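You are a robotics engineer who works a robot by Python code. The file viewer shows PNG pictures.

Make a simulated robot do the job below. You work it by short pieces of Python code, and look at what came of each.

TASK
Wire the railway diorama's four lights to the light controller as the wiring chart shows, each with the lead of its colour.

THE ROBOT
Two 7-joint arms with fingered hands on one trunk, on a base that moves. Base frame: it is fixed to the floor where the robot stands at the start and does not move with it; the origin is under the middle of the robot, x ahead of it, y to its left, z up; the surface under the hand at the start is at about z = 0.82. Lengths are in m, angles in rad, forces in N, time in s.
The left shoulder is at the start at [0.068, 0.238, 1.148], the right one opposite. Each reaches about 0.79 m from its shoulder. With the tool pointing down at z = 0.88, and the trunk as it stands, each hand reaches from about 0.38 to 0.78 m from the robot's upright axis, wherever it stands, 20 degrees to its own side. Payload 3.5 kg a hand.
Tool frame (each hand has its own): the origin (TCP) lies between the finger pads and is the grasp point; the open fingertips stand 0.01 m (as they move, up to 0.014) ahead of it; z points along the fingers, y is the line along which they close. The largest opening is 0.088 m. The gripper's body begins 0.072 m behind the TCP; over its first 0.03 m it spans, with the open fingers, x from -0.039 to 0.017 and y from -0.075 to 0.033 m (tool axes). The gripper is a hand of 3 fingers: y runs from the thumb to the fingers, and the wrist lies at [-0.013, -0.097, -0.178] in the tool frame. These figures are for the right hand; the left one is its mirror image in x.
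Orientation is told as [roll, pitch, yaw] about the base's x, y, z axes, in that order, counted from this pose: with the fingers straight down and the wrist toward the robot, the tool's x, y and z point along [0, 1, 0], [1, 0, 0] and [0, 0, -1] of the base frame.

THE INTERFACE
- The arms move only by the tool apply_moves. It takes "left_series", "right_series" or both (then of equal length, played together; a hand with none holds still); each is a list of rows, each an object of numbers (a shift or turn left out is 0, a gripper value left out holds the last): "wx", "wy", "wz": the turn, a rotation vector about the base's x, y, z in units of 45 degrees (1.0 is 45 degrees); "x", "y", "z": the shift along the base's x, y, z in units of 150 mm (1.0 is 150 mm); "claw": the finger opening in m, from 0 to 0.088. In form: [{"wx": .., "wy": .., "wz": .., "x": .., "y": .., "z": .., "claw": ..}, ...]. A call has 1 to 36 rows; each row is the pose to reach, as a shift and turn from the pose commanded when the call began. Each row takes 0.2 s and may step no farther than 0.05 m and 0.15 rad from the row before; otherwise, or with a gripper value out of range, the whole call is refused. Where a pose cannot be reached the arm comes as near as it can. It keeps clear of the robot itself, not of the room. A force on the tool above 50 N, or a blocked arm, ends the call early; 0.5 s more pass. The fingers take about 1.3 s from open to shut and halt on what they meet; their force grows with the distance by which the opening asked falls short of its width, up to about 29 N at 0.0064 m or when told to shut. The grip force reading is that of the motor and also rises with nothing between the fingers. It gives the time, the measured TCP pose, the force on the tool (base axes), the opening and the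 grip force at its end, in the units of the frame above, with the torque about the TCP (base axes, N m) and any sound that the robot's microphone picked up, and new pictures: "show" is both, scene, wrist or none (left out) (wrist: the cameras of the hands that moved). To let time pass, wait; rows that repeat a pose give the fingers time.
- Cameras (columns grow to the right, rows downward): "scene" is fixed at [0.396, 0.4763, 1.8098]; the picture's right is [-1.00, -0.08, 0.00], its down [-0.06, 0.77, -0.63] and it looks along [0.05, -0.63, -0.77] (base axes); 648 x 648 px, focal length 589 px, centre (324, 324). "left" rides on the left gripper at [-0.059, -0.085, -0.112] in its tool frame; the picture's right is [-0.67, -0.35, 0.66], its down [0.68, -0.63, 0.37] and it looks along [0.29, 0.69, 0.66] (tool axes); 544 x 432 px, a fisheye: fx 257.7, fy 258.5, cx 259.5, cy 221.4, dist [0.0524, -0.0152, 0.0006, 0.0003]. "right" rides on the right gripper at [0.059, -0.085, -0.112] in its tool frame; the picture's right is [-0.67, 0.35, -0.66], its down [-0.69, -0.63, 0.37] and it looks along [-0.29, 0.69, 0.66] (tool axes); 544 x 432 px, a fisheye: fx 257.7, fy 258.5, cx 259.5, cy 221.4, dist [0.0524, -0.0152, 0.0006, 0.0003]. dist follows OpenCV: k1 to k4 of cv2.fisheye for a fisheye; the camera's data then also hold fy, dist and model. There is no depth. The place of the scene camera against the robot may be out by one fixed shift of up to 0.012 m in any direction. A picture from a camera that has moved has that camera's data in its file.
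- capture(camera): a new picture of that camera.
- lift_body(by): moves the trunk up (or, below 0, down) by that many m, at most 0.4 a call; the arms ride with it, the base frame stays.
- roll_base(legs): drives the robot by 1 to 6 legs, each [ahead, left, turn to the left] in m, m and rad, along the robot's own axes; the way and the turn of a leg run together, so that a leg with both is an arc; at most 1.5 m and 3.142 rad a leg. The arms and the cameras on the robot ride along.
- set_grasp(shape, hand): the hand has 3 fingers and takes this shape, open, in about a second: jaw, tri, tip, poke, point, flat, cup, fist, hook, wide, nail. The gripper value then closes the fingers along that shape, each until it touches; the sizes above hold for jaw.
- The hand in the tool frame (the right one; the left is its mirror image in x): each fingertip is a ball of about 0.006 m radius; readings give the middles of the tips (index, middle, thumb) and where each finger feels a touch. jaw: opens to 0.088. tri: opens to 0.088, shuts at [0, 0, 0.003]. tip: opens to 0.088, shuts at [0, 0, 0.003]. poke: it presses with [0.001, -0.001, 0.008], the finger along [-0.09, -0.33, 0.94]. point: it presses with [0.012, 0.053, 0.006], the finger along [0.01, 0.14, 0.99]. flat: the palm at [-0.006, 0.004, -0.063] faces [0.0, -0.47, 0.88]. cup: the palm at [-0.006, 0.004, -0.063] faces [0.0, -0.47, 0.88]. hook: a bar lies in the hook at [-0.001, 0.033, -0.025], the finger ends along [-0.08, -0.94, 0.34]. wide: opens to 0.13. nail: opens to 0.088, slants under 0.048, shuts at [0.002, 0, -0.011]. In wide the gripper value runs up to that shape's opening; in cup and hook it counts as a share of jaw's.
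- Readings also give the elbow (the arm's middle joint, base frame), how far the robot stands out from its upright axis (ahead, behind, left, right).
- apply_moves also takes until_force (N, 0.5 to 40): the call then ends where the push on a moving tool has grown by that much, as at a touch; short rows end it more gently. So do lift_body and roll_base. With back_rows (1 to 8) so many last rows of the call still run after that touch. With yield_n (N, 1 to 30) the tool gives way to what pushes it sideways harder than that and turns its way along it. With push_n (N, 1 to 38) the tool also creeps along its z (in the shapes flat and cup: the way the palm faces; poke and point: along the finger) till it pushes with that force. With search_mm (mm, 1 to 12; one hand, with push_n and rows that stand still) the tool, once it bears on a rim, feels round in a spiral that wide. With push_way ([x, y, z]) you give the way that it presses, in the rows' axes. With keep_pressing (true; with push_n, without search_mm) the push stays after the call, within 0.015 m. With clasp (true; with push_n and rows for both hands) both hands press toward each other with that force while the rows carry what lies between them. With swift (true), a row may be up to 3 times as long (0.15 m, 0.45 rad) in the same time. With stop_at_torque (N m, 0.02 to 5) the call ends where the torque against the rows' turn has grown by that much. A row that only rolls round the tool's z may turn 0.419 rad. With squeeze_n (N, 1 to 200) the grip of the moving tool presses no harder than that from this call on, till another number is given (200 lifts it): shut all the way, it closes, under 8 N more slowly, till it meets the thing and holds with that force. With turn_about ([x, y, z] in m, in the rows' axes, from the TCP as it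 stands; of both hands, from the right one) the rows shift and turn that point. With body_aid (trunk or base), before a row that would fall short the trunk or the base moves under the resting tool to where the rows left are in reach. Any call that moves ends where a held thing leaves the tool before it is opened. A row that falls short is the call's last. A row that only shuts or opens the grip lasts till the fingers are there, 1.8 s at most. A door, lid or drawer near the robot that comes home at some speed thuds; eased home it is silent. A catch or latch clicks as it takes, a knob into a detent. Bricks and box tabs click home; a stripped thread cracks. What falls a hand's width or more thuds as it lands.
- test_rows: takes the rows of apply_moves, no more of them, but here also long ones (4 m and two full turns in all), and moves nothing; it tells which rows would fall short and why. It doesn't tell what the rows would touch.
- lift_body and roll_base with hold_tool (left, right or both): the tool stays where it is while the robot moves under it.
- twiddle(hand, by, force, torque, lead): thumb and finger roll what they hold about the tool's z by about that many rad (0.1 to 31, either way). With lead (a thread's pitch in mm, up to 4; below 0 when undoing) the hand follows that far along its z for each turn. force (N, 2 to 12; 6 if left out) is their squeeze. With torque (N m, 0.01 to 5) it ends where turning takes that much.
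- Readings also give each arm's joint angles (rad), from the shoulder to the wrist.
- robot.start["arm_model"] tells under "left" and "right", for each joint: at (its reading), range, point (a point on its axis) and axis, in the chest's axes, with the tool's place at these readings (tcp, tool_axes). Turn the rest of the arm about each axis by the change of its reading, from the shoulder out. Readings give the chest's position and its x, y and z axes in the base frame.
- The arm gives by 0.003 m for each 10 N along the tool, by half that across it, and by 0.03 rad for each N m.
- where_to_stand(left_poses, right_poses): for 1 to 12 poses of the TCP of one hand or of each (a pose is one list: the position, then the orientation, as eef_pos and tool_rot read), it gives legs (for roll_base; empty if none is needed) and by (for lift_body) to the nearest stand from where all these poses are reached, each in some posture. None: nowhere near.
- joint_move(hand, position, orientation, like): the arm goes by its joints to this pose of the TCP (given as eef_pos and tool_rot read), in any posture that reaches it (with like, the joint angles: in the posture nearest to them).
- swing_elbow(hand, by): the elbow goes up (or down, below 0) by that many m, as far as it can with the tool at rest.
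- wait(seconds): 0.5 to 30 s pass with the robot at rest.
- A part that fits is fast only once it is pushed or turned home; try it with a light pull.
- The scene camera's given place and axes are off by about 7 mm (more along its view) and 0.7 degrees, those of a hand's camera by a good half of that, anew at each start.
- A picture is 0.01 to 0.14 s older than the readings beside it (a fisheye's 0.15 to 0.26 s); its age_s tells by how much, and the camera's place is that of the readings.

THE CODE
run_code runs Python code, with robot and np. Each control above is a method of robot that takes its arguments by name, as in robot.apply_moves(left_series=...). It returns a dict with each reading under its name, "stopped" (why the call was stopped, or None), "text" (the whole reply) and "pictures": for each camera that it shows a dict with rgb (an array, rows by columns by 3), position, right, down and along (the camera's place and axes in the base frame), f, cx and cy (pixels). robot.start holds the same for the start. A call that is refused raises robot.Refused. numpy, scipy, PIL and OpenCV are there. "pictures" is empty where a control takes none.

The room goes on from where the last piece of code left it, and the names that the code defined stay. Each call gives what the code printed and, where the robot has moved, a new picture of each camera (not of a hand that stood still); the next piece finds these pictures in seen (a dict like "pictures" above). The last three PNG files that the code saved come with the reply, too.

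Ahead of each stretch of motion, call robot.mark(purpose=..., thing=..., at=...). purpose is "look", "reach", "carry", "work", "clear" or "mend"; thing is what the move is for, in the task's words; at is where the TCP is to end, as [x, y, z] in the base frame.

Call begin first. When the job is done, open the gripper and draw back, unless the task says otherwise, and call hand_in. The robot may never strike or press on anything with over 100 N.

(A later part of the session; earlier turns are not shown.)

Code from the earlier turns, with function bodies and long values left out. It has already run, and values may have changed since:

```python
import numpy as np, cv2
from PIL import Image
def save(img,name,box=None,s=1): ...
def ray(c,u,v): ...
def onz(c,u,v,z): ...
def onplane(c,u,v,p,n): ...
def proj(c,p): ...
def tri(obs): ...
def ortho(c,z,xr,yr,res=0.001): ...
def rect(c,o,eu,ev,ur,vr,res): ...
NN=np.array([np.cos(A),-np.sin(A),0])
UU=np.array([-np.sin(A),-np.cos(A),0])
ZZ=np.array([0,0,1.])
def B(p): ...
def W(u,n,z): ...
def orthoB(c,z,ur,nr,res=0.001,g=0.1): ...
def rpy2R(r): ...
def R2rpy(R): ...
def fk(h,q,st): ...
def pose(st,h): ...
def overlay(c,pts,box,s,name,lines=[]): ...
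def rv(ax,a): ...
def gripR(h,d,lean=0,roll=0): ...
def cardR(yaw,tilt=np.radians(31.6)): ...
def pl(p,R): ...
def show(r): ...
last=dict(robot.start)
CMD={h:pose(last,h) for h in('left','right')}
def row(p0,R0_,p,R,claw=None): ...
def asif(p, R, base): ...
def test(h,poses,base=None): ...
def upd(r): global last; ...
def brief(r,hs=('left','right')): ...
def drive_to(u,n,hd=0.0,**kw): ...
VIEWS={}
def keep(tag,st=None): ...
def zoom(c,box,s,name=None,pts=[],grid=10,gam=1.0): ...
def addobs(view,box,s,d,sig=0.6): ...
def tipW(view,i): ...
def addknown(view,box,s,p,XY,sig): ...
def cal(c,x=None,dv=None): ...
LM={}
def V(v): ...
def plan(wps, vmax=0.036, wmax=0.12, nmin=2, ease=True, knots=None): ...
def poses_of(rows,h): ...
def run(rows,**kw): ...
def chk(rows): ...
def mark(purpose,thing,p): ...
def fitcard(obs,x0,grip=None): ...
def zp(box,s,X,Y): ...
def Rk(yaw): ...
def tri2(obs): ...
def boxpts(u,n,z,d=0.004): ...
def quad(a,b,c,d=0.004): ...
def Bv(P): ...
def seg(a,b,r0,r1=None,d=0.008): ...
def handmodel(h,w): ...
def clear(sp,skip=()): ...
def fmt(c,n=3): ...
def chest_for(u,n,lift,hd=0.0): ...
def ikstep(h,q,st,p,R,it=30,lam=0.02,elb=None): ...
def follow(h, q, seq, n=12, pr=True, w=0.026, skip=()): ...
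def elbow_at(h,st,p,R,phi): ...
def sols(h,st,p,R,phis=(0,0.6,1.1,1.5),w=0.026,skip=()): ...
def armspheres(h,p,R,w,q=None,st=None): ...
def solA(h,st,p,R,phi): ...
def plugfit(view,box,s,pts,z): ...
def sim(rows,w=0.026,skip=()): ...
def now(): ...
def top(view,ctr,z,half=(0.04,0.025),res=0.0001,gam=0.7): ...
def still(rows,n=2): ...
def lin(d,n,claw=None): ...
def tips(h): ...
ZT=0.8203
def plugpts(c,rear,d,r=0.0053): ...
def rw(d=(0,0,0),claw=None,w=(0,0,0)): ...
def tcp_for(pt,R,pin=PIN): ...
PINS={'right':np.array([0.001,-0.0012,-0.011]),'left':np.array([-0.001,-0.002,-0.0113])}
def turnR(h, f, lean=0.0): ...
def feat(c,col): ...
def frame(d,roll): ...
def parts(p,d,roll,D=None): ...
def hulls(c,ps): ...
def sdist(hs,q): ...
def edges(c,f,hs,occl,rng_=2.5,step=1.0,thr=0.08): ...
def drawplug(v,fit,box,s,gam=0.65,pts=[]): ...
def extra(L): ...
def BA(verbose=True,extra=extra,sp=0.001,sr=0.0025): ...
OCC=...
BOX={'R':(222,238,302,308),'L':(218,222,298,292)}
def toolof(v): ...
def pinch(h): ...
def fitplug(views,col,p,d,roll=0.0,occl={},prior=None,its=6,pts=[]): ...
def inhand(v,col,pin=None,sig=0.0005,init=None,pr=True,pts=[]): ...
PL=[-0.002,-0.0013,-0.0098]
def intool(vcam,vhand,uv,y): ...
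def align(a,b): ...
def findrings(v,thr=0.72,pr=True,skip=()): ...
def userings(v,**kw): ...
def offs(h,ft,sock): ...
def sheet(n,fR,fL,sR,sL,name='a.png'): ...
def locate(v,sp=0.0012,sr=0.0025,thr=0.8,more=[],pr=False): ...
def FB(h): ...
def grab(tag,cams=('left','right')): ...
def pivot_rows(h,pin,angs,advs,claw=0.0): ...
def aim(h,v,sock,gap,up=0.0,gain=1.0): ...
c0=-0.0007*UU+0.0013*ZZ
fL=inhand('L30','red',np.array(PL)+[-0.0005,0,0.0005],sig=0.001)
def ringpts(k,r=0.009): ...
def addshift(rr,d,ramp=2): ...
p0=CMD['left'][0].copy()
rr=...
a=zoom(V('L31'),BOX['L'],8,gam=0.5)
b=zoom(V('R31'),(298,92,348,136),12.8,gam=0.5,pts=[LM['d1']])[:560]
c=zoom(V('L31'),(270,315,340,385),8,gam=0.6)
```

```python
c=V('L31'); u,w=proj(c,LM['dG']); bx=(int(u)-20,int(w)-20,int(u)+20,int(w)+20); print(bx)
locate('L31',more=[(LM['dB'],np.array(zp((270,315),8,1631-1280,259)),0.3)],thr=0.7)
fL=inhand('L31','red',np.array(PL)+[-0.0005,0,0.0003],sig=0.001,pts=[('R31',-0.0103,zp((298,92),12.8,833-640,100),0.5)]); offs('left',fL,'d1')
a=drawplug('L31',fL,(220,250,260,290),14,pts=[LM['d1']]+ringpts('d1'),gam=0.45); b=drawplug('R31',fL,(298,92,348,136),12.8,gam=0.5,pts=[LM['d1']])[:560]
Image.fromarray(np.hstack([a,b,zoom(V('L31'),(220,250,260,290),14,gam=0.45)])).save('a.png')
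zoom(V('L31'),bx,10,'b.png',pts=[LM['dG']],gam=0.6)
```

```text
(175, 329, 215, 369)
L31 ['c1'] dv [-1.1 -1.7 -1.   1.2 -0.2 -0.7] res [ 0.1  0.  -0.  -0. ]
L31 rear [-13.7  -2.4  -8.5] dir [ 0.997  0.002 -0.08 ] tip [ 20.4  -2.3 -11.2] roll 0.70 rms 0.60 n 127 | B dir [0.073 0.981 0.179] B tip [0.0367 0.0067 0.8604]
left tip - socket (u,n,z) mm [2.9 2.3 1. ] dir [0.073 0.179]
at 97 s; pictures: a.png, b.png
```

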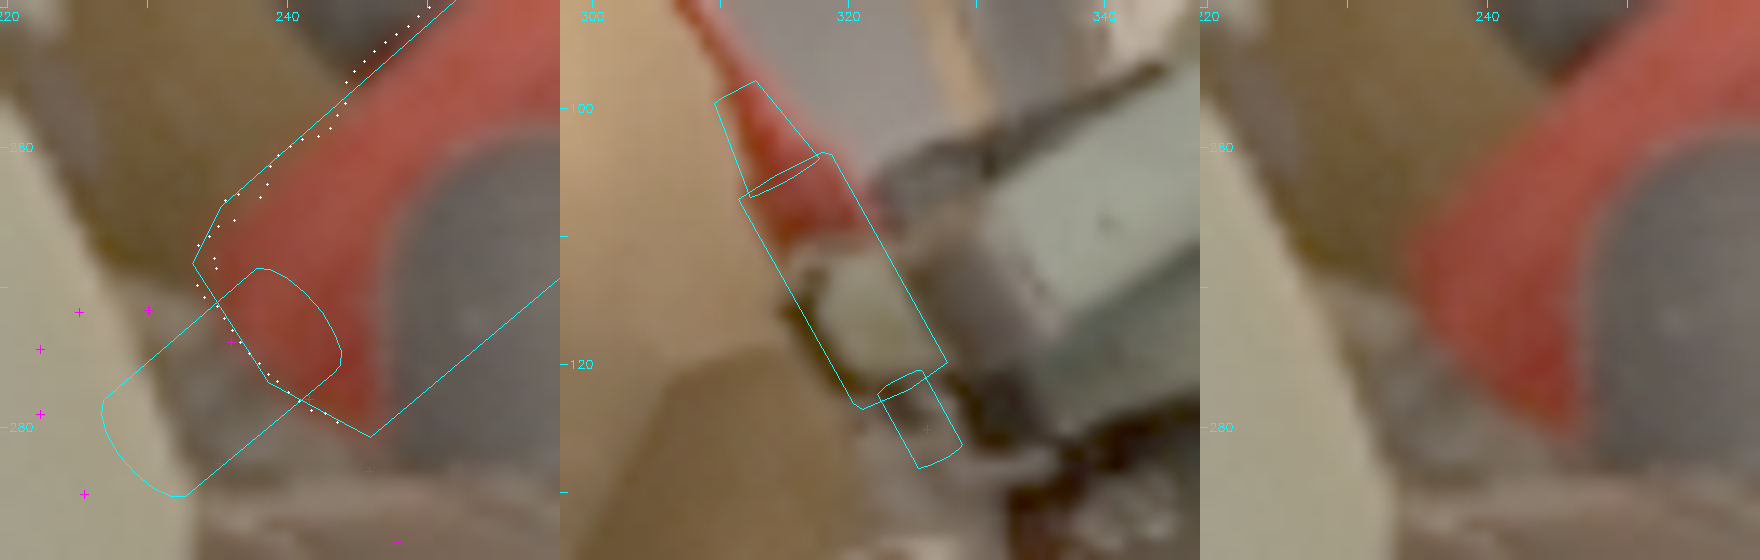

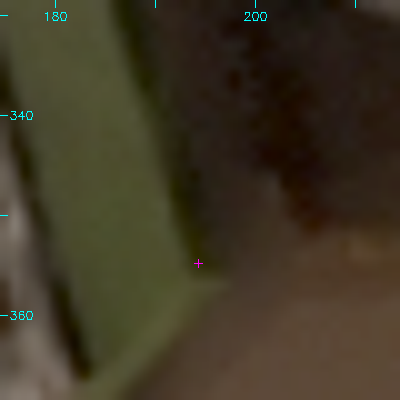

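```python
p0=CMD['left'][0].copy()
rr=addshift(pivot_rows('left',PL,[0,0,0,0.03,0.06,0.09,0.12,0.12,0.12],[0,0,0,0.0003,0.0006,0.001,0.0015,0.0015,0.0015]),0.0012*UU+0.0036*ZZ,3)
r=run({'left_series':rr},until_force=6,squeeze_n=9); tips('left'); print('moved',B(CMD['left'][0])-B(p0),FB('left'))
grab('32'); locate('R32',thr=0.7)
c=V('L32'); bs=[]
for k in('dB','dG'):
    u,w=proj(c,LM[k]); bs.append((int(u)-14,int(w)-14,int(u)+14,int(w)+14))
print(bs)
a=zoom(c,BOX['L'],8,gam=0.5); b=zoom(V('R32'),(298,92,348,136),12.8,gam=0.5,pts=[LM['d1']])[:560]
Image.fromarray(np.hstack([a,b,np.vstack([zoom(c,x,10,gam=0.6) for x in bs])])).save('a.png')
```

```text
t 99.4 stopped: None | base [ 0.0961 -0.4697] -0.003 chest [-0.0079, -0.0955, 1.1442]
  left B [ 0.0373 -0.0093  0.852 ] rot [0.22, 0.025, -1.869] F [-6.5, 0.5, -1.1] T [-0.01, -0.06, 0.04] w 0.0065 g 9.3 elb [-0.2905 -0.1351  1.1648] q [1.578, 0.956, -1.724, 1.883, 1.731, -0.518, -0.4]
  >> left joints allow a turn about the tool's z of: [4.014, 0.0]
   left tips [[-0.0029, 0.0072, -0.0115], [0.0082, -0.0018, -0.0493], [-0.0032, -0.012, -0.0119]] touch [[-0.001, 0.004, -0.0076], None, [-0.0021, -0.0079, -0.0089]]
moved [0.0018 0.0026 0.0039] [ 1.  -6.4 -1.1]
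R32 ['d1', 'd2', 'd3', 'd4'] dv [ 0.4 -0.2 -0.2  0.1 -0.  -0.8] res [ 0.5 -0.1 -0.7  0.1 -0.   0.1  0.  -0.1]
[(311, 327, 339, 355), (188, 346, 216, 374)]
at 99 s; pictures: scene, left, a.png
```

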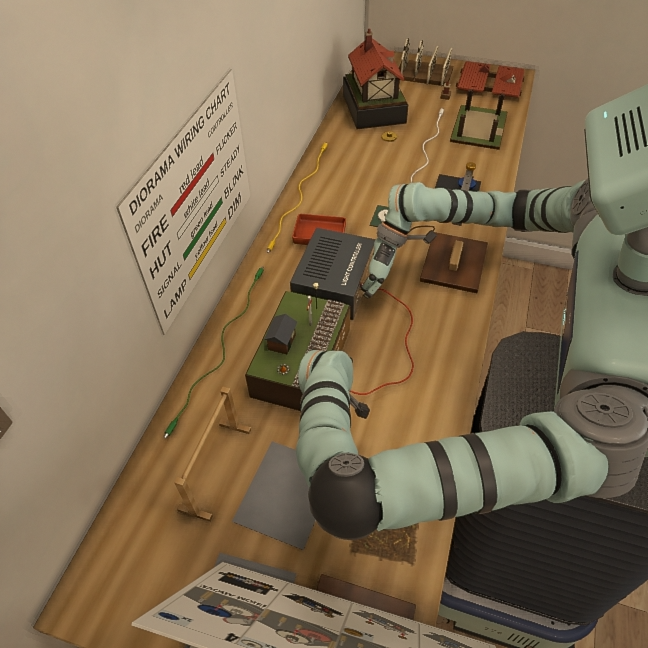

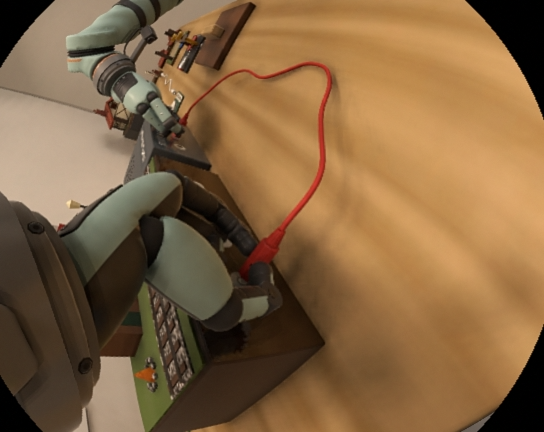

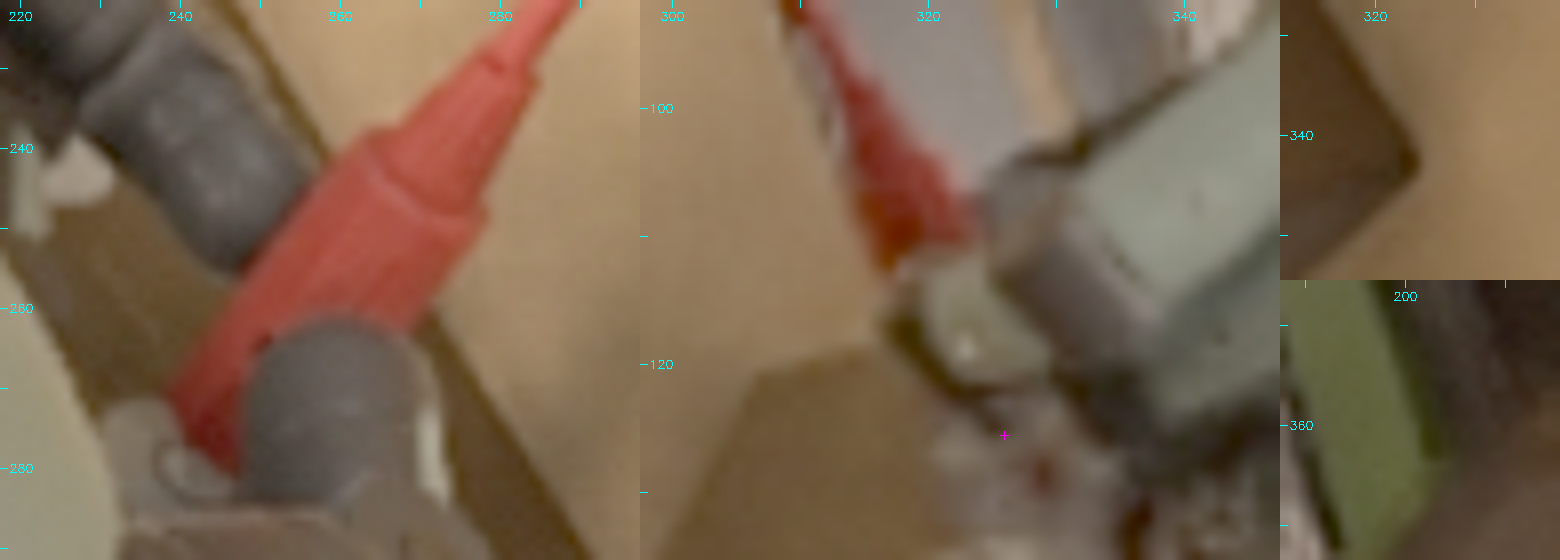

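```python
p0=CMD['left'][0].copy()
rr=[rw(claw=0)]+pivot_rows('left',PL,[0.03,0.06,0.09,0.12,0.12,0.12,0.12,0.12],np.arange(1,9)*0.001)
r=run({'left_series':rr},until_force=13,squeeze_n=26); tips('left'); print('moved',B(CMD['left'][0])-B(p0),FB('left'))
grab('33')
a=zoom(V('L33'),BOX['L'],8,gam=0.5); b=zoom(V('R33'),(298,92,348,136),12.8,gam=0.5)[:560]
Image.fromarray(np.hstack([a,b])).save('a.png')
```

```text
t 101.5 stopped: None | base [ 0.096  -0.4696] -0.003 chest [-0.01, -0.0959, 1.1458]
  left B [ 0.0372 -0.0011  0.8512] rot [0.336, 0.035, -1.872] F [-10.3, 0.4, -3.1] T [0.03, -0.03, 0.0] w 0.0055 g 26.2 elb [-0.2924 -0.1382  1.1684] q [1.58, 0.963, -1.744, 1.932, 1.408, -0.469, -0.195]
  >> left joints allow a turn about the tool's z of: [0.0, 0.0]
  >> heard: snap
   left tips [[-0.0029, 0.0072, -0.0115], [0.0082, -0.0018, -0.0493], [-0.0035, -0.0107, -0.0115]] touch [[0.0005, 0.0031, -0.0068], None, [-0.0015, -0.0074, -0.0077]]
moved [-0.0001  0.0082 -0.0008] [  2.  -10.1  -3.1]
at 102 s; pictures: scene, left, a.png
```

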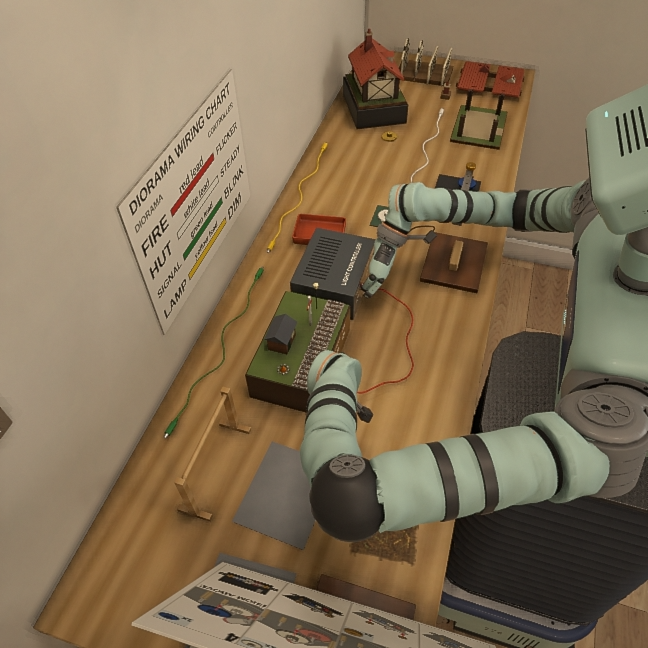

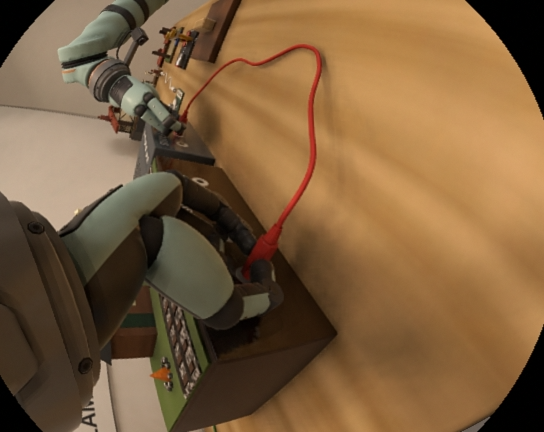

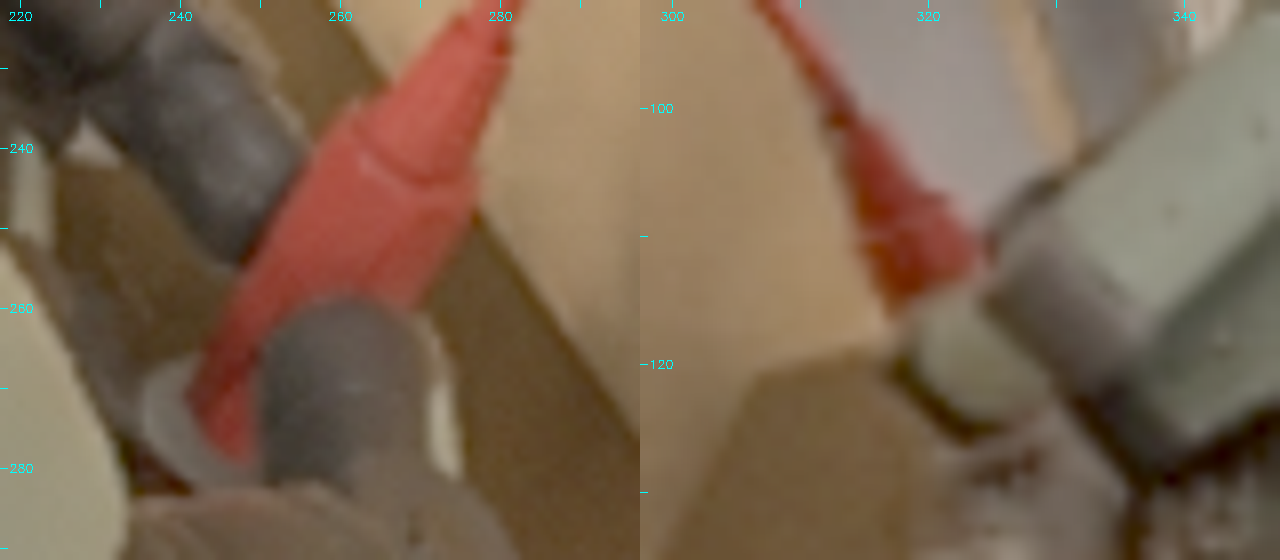

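```python
d=-0.0068*NN-0.001*ZZ
r=run({'left_series':[rw(d*0.35),rw(d*0.7),rw(d),rw(d),rw(d),rw(d)]}); print(FB('left'))
grab('34')
a=zoom(V('L34'),BOX['L'],8,gam=0.5); b=zoom(V('R34'),(298,92,348,136),12.8,gam=0.5)[:560]
Image.fromarray(np.hstack([a,b])).save('a.png')
```

```text
t 102.8 stopped: None | base [ 0.096  -0.4695] -0.003 chest [-0.0081, -0.0969, 1.144]
  left B [ 0.0358 -0.0051  0.8522] rot [0.339, 0.032, -1.867] F [3.9, -2.3, -0.8] T [0.0, 0.08, -0.02] w 0.0041 g 25.3 elb [-0.295  -0.1378  1.1621] q [1.571, 0.974, -1.733, 1.953, 1.37, -0.48, -0.154]
  >> left joints allow a turn about the tool's z of: [0.0, 0.0]
[ 1.3  4.3 -0.8]
at 103 s; pictures: scene, a.png
```

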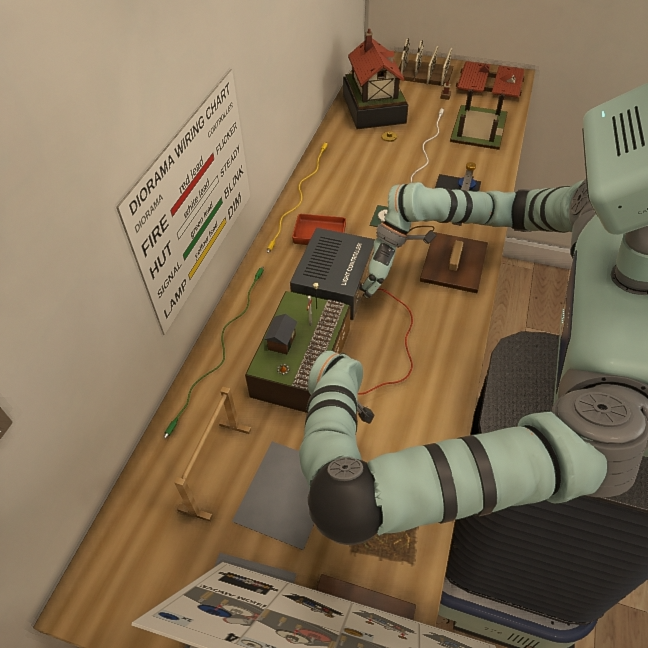

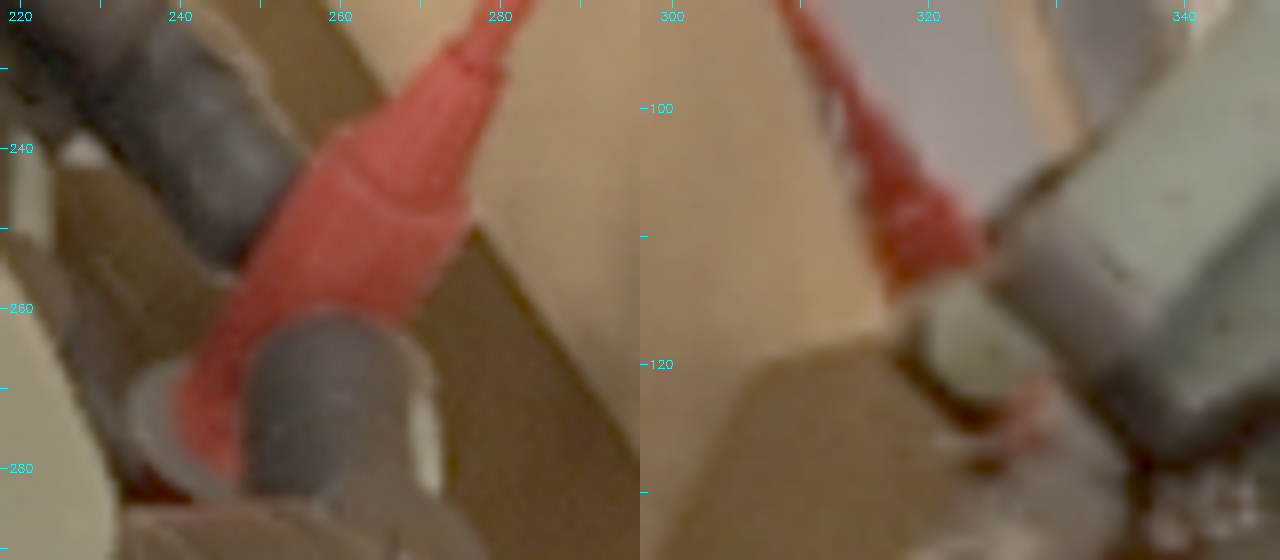

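```python
mark('clear','red lead',CMD['left'][0]+0.06*ZZ-0.03*NN)
d=0.0015*NN
upL=0.05*ZZ-0.022*NN
rows={'left_series':[rw(d,0.023),rw(d,0.023),rw(d,0.023)]+[rw(d+upL*f,0.023) for f in(0.15,0.4,0.7,1.0)],'right_series':[rw(claw=0.023)]*3+[rw(upL*f,0.023) for f in(0.15,0.4,0.7,1.0)]}
r=run(rows); tips('left'); tips('right')
def profile(v,vh,x=0.0,name=None):
    tp,R=toolof(vh); im=np.ascontiguousarray(rect(V(v),tp+R[:,0]*x,R[:,1],-R[:,2],(-0.17,0.08),(-0.02,0.25),0.0003))
    for y in np.arange(-0.16,0.08,0.02):
        for z in np.arange(0,0.25,0.02): cv2.drawMarker(im,(int((y+0.17)/0.0003),int((0.25-z)/0.0003)),(0,255,255),0,5,1)
        cv2.putText(im,'%d'%round(y*1000),(int((y+0.17)/0.0003)-12,14),0,0.4,(0,255,255),1)
    for z in np.arange(0,0.25,0.02): cv2.putText(im,'%d'%round(z*1000),(0,int((0.25-z)/0.0003)+4),0,0.4,(0,255,255),1)
    return im
Image.fromarray(np.hstack([profile('S15','R15'),profile('S1','R1')])).save('a.png')
Sc=V('S20'); print('table edge',B(onz(Sc,465,470,ZT)),B(onz(Sc,500,265,ZT)))
zoom(Sc,(420,300,600,560),4,'b.png')
```

```text
t 104.7 stopped: None | base [ 0.096  -0.4696] -0.003 chest [-0.0083, -0.0964, 1.1448]
  left B [ 0.036  -0.0246  0.902 ] rot [0.341, 0.034, -1.868] F [0.2, 1.1, 0.1] T [0.0, -0.01, -0.02] w 0.0233 g 0.0 elb [-0.3068 -0.1483  1.1942] q [1.669, 1.058, -1.707, 2.094, 1.426, -0.559, -0.07]
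  right B [ 0.2998 -0.0294  0.9029] rot [-0.348, -0.014, 1.308] F [-0.1, 0.7, 1.1] T [0.02, 0.0, -0.01] w 0.0222 g 0.0 elb [ 0.5658 -0.2979  0.9746] q [0.468, 0.934, -0.232, 2.124, 1.787, -1.517, -0.433]
  >> left joints allow a turn about the tool's z of: [0.0, 0.0]
  >> right joints allow a turn about the tool's z of: [2.269, -3.84]
   left tips [[-0.0015, 0.0171, -0.0099], [0.0079, -0.0035, -0.04], [-0.0009, -0.018, -0.0114]] touch None
   right tips [[0.001, 0.0169, -0.0093], [-0.0067, -0.0026, -0.0397], [0.0009, -0.0177, -0.0121]] touch None
table edge [-0.0425 -0.279   0.8203] [ 0.4869 -0.2737  0.8203]
at 105 s; pictures: scene, right, left, a.png, b.png
```

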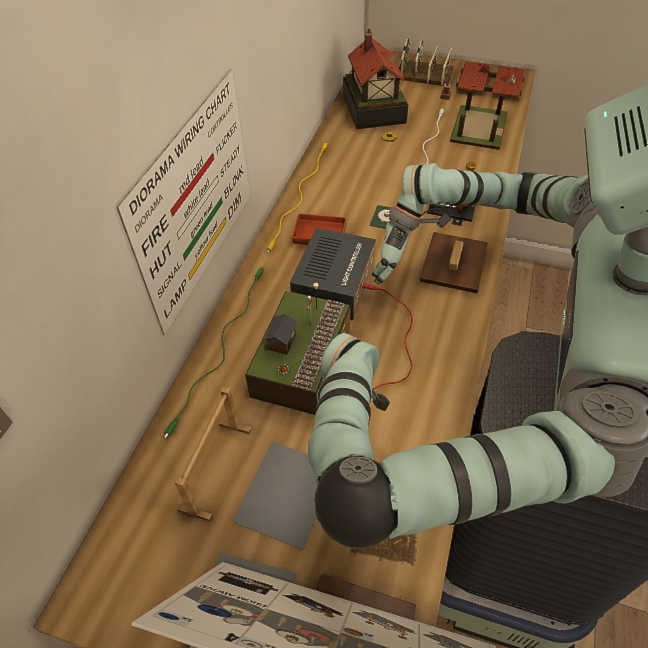

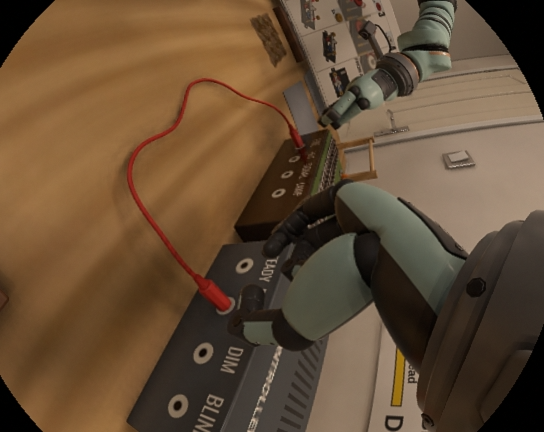

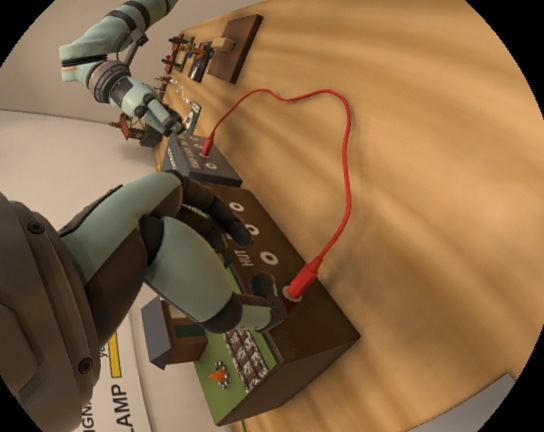

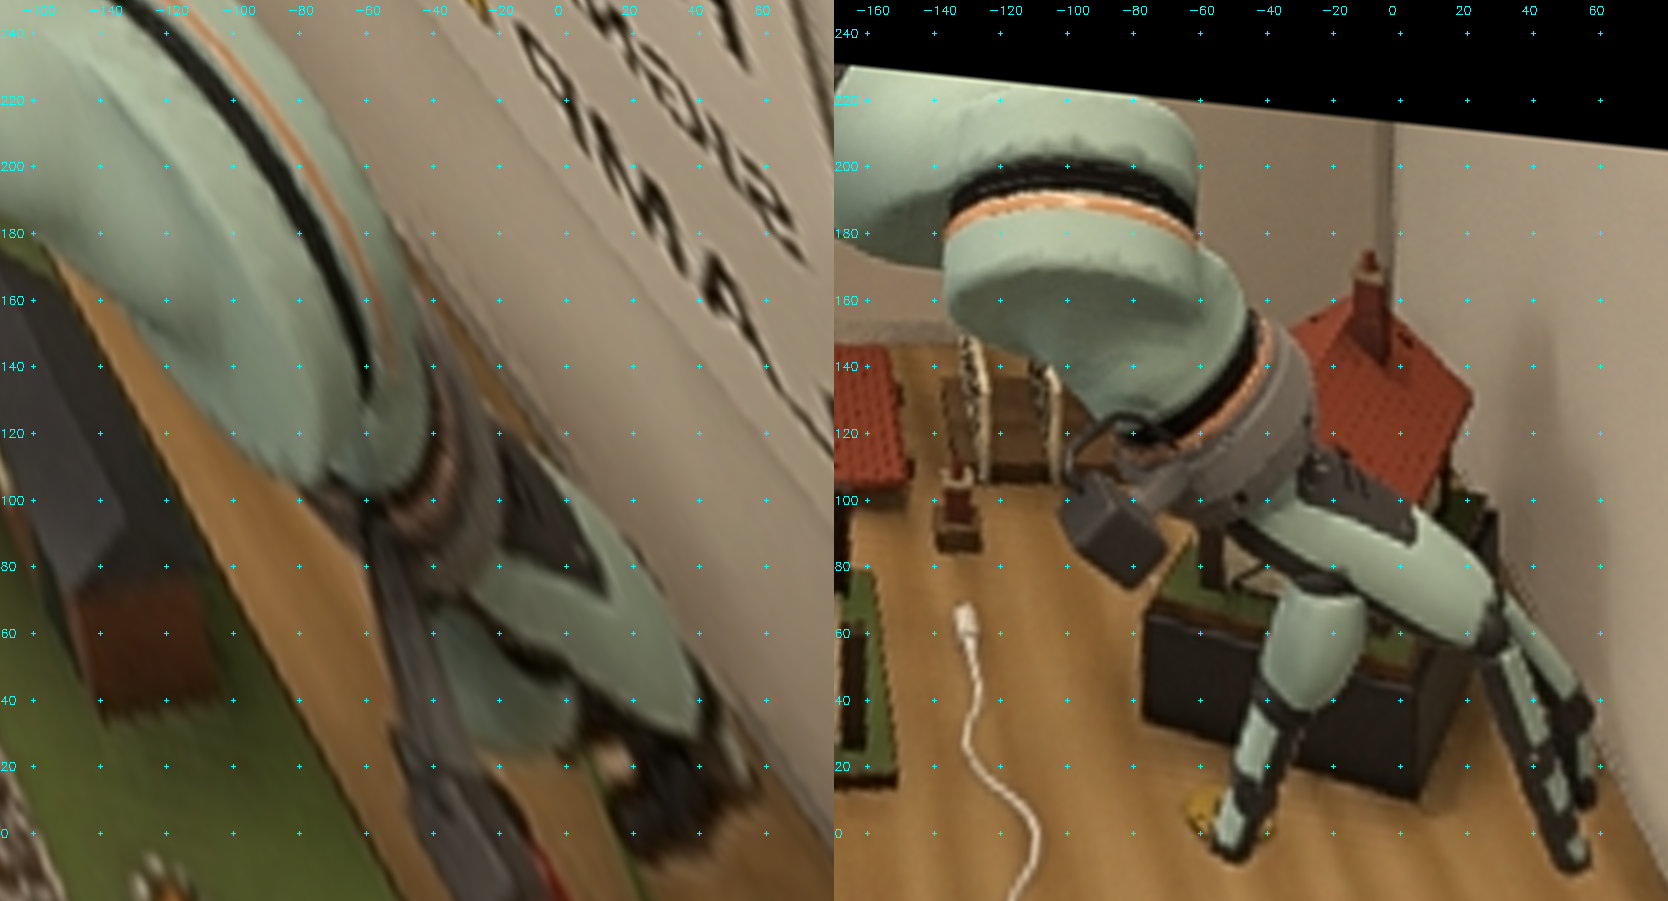

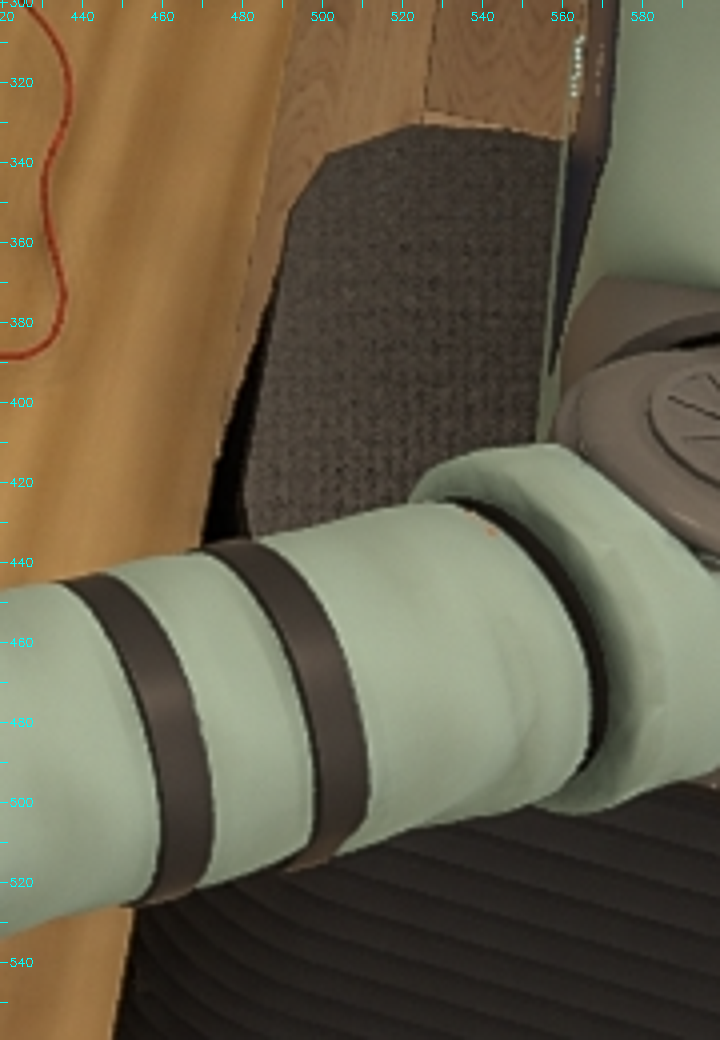

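```python
keep('35')
import inspect
print(PINS)
print(list(VIEWS.keys()))
from PIL import Image
Image.fromarray(VIEWS['S35']['rgb']).resize((1296,1296),Image.LANCZOS).save('s35.png')
```

```text
{'right': array([ 0.001 , -0.0012, -0.011 ]), 'left': array([-0.001 , -0.002 , -0.0113])}
['S0', 'R0', 'L0', 'S1', 'R1', 'L1', 'S2', 'R2', 'L2', 'S3', 'R3', 'L3', 'S4', 'R4', 'L4', 'S5', 'R5', 'L5', 'S6', 'R6', 'L6', 'S7', 'R7', 'L7', 'S8', 'R8', 'L8', 'S9', 'R9', 'L9', 'S10', 'R10', 'L10', 'S11', 'R11', 'L11', 'S12', 'R12', 'L12', 'S13', 'R13', 'L13', 'S14', 'R14', 'L14', 'S15', 'R15', 'L15', 'S16', 'R16', 'L16', 'S17', 'R17', 'L17', 'S18', 'R18', 'L18', 'S19', 'R19', 'L19', 'S20', 'R20', 'L20', 'S21', 'R21', 'L21', 'S22', 'R22', 'L22', 'L23', 'R23', 'L24', 'R24', 'L25', 'R25', 'L26', 'R26', 'L27', 'R27', 'L28', 'R28', 'L29', 'R29', 'L30', 'R30', 'L31', 'R31', 'L32', 'R32', 'L33', 'R33', 'L34', 'R34', 'S35', 'R35', 'L35']
at 105 s; pictures: s35.png
```

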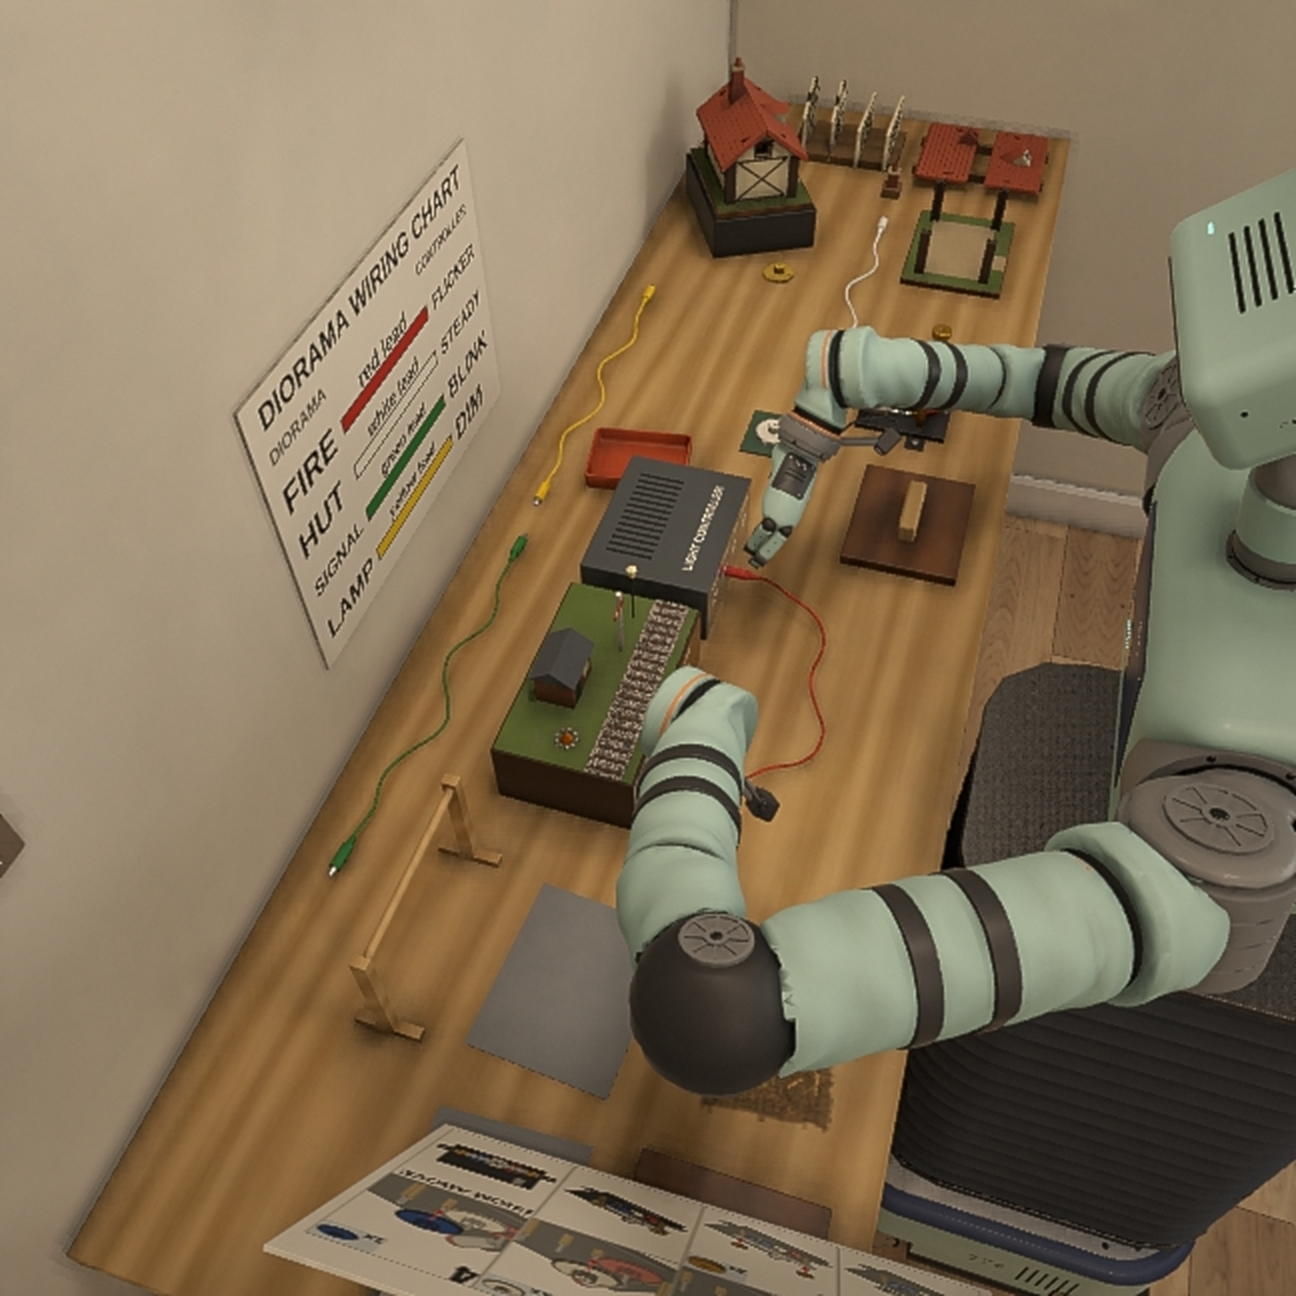

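```python
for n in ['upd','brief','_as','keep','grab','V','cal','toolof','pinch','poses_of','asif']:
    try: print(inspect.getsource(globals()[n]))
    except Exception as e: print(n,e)
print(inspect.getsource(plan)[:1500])
print(BOX,OCC)
print(last['text'])
a=top('S35',(-0.12,0.25),ZT+0.005,half=(0.06,0.045),res=0.0002)
b=top('S35',(0.30,0.25),ZT+0.005,half=(0.06,0.045),res=0.0002)
Image.fromarray(np.hstack([a,b])).save('a.png')
```

```text
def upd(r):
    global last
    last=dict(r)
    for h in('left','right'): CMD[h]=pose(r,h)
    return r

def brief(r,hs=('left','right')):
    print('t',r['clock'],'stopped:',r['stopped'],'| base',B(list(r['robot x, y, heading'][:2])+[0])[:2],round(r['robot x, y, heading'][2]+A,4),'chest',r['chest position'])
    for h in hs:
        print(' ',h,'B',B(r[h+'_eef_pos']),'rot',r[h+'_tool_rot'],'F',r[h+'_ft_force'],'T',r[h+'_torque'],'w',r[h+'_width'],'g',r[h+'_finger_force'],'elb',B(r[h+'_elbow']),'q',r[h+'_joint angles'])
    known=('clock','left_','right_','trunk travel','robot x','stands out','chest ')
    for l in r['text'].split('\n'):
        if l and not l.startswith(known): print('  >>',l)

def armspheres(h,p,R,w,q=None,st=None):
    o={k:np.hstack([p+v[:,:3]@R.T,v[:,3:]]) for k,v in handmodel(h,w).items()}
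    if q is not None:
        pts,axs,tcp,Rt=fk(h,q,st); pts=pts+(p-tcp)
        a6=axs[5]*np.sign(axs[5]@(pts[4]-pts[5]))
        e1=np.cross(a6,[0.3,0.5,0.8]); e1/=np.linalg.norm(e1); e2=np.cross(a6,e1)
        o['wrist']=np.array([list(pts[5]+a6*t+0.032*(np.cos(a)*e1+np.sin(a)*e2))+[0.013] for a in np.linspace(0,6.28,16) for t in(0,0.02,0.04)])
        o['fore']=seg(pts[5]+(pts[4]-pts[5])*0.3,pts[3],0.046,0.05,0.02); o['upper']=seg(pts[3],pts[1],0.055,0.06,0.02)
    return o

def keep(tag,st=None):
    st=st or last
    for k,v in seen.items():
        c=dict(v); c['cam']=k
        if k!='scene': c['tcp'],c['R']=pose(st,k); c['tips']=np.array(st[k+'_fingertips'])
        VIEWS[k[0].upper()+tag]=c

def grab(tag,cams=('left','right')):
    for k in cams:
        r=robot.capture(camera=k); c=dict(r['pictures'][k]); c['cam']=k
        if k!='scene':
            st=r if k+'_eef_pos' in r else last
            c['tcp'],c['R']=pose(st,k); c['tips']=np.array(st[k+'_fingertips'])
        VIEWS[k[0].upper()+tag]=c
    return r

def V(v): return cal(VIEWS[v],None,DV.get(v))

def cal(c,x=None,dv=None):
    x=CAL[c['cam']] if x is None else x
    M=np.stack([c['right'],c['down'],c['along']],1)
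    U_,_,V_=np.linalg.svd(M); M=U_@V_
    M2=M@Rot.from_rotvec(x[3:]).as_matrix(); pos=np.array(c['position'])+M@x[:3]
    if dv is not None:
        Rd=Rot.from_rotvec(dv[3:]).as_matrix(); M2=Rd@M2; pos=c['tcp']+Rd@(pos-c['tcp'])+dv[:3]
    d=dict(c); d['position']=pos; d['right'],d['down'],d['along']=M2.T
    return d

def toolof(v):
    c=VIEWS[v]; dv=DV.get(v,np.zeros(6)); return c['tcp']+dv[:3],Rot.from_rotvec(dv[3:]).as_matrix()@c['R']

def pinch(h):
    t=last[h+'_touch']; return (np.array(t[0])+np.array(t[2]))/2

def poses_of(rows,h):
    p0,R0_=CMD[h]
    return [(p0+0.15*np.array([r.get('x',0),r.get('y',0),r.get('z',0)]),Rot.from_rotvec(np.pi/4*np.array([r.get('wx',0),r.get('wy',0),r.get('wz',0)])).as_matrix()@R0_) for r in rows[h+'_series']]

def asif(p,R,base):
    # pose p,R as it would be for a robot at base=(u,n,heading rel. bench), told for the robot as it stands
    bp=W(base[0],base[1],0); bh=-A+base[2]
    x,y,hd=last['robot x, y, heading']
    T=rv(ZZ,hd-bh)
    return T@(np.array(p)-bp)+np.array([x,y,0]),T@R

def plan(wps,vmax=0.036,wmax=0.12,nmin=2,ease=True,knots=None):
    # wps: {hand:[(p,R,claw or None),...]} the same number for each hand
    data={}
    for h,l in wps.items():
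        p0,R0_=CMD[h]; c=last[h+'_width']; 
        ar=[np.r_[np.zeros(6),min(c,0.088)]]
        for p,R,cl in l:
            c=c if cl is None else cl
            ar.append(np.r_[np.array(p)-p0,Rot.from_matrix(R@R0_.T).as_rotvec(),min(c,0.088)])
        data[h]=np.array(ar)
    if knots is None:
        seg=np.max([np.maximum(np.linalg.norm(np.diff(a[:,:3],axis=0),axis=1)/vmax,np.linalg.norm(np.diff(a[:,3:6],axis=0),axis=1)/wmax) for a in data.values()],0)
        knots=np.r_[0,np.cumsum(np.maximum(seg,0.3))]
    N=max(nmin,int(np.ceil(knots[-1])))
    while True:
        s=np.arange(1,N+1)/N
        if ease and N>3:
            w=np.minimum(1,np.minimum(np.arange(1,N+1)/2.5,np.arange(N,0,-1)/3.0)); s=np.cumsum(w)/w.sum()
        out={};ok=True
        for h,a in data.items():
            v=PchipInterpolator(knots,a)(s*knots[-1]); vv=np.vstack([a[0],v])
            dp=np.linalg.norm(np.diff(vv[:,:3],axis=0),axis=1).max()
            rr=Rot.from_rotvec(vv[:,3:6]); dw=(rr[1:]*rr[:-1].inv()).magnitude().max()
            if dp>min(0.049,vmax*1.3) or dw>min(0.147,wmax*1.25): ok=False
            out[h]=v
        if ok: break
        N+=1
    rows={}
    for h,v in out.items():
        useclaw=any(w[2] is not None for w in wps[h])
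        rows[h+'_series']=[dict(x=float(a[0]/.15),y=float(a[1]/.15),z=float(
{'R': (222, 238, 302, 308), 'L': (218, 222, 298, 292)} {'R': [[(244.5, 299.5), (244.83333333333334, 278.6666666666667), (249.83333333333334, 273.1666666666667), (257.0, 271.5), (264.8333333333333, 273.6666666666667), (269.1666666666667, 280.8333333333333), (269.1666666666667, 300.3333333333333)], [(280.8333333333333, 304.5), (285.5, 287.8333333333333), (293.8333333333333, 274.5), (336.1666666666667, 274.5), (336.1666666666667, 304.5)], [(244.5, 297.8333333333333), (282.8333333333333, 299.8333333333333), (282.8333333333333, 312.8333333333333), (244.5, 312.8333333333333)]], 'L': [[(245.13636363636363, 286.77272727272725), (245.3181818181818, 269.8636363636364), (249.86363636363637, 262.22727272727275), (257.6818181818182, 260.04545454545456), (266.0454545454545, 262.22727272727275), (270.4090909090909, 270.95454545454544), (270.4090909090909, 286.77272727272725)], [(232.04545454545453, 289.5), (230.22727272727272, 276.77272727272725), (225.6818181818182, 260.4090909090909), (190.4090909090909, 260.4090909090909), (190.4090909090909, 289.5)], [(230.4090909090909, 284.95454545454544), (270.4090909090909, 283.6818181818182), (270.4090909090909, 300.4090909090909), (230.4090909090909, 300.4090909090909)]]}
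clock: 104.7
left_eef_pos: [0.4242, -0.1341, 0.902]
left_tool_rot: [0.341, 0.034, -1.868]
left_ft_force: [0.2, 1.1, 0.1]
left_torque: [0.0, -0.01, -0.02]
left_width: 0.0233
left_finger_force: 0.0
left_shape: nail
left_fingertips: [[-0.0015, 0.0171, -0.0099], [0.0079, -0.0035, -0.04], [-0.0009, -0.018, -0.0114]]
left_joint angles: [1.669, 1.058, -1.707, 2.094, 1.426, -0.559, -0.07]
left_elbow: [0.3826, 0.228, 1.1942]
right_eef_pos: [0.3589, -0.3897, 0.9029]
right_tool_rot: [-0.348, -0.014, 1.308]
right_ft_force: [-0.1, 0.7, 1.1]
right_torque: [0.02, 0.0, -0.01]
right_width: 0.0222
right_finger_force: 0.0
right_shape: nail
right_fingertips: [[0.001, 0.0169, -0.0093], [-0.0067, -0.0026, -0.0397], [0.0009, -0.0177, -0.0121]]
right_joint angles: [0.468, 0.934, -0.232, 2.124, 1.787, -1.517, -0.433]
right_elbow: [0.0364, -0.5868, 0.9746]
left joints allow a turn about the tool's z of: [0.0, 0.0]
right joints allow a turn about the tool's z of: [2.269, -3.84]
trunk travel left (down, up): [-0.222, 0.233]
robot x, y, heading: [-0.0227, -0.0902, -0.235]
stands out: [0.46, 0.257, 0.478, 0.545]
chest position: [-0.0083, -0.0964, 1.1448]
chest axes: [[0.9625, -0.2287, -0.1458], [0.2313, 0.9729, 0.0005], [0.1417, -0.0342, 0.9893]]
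at 105 s; pictures: a.png
```

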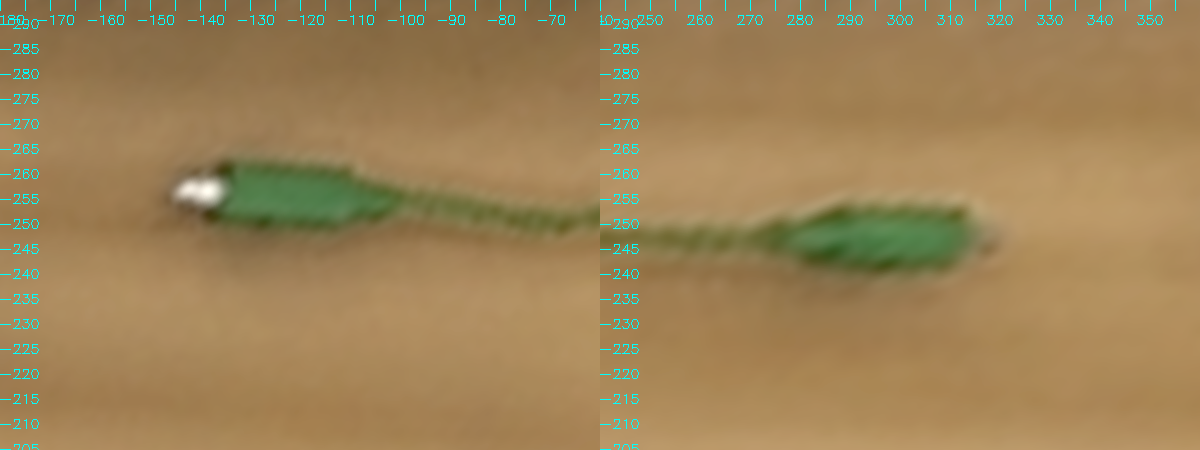

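```python
for v in ['L12','L13','L14','L15','L16','L17','R14','R15','R16','R17']:
    c=VIEWS[v]; print(v,B(c['tcp']),np.round([c['R'][:,0]@e for e in (UU,NN,ZZ)],3),np.round([c['R'][:,1]@e for e in (UU,NN,ZZ)],3))
gL=W(-0.119,0.2555,ZT+0.006); dL=-UU+0.04*NN
gR=W(0.294,0.247,ZT+0.006); dR=UU+0.0*NN
for roll in (0.04,0.08,0.12):
  for lean in (0.15,):
    R=gripR('left',dL,lean,roll); p=tcp_for(gL,R,PINS['left'])
    R1=turnR('left',0.5); 
    t=test('left',[(W(0.0,-0.03,1.02),CMD['left'][1]),(W(-0.06,0.10,1.04),R1),(p+0.08*ZZ,R),(p,R)])['text']
    print(roll,lean,[l for l in t.split('\n') if 'fingertips' not in l])
for roll in (0.0,0.03,0.06):
    R=gripR('right',dR,0.12,roll); p=tcp_for(gR,R,PINS['right'])
    R1=turnR('right',0.5); 
    t=test('right',[(W(0.30,-0.03,1.0),CMD['right'][1]),(W(0.3,0.10,1.0),R1),(p+0.08*ZZ,R),(p,R)])['text']
    print(roll,[l for l in t.split('\n') if 'fingertips' not in l])
```

```text
L12 [-0.3674  0.211   0.8304] [-0.997 -0.001  0.075] [-0.001  1.     0.004]
L13 [-0.368   0.2121  0.8326] [-0.997 -0.002  0.073] [-0.002  1.     0.005]
L14 [-0.3675  0.2118  0.8629] [-0.997 -0.     0.074] [0.    1.    0.006]
L15 [-0.3669  0.2112  0.8525] [-0.997 -0.     0.071] [0.    1.    0.005]
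L16 [-0.3735  0.2175  0.8159] [-0.992  0.041  0.116] [ 0.041  0.999 -0.006]
L17 [-0.3716  0.2172  0.816 ] [-0.993  0.038  0.115] [ 0.037  0.999 -0.008]
R14 [0.0496 0.214  0.8644] [-0.989 -0.02  -0.147] [ 0.001  0.99  -0.142]
R15 [0.0491 0.2152 0.8549] [-0.989 -0.02  -0.147] [ 0.001  0.99  -0.142]
R16 [0.0513 0.2125 0.8193] [-0.987 -0.055 -0.153] [-0.033  0.989 -0.145]
R17 [0.0541 0.213  0.8185] [-0.987 -0.055 -0.153] [-0.033  0.989 -0.144]
0.04 0.15 ['every row is in reach']
0.08 0.15 ['every row is in reach']
0.12 0.15 ['every row is in reach']
0.0 ['every row is in reach']
0.03 ['every row is in reach']
0.06 ['every row is in reach']
at 105 s; pictures: scene
```

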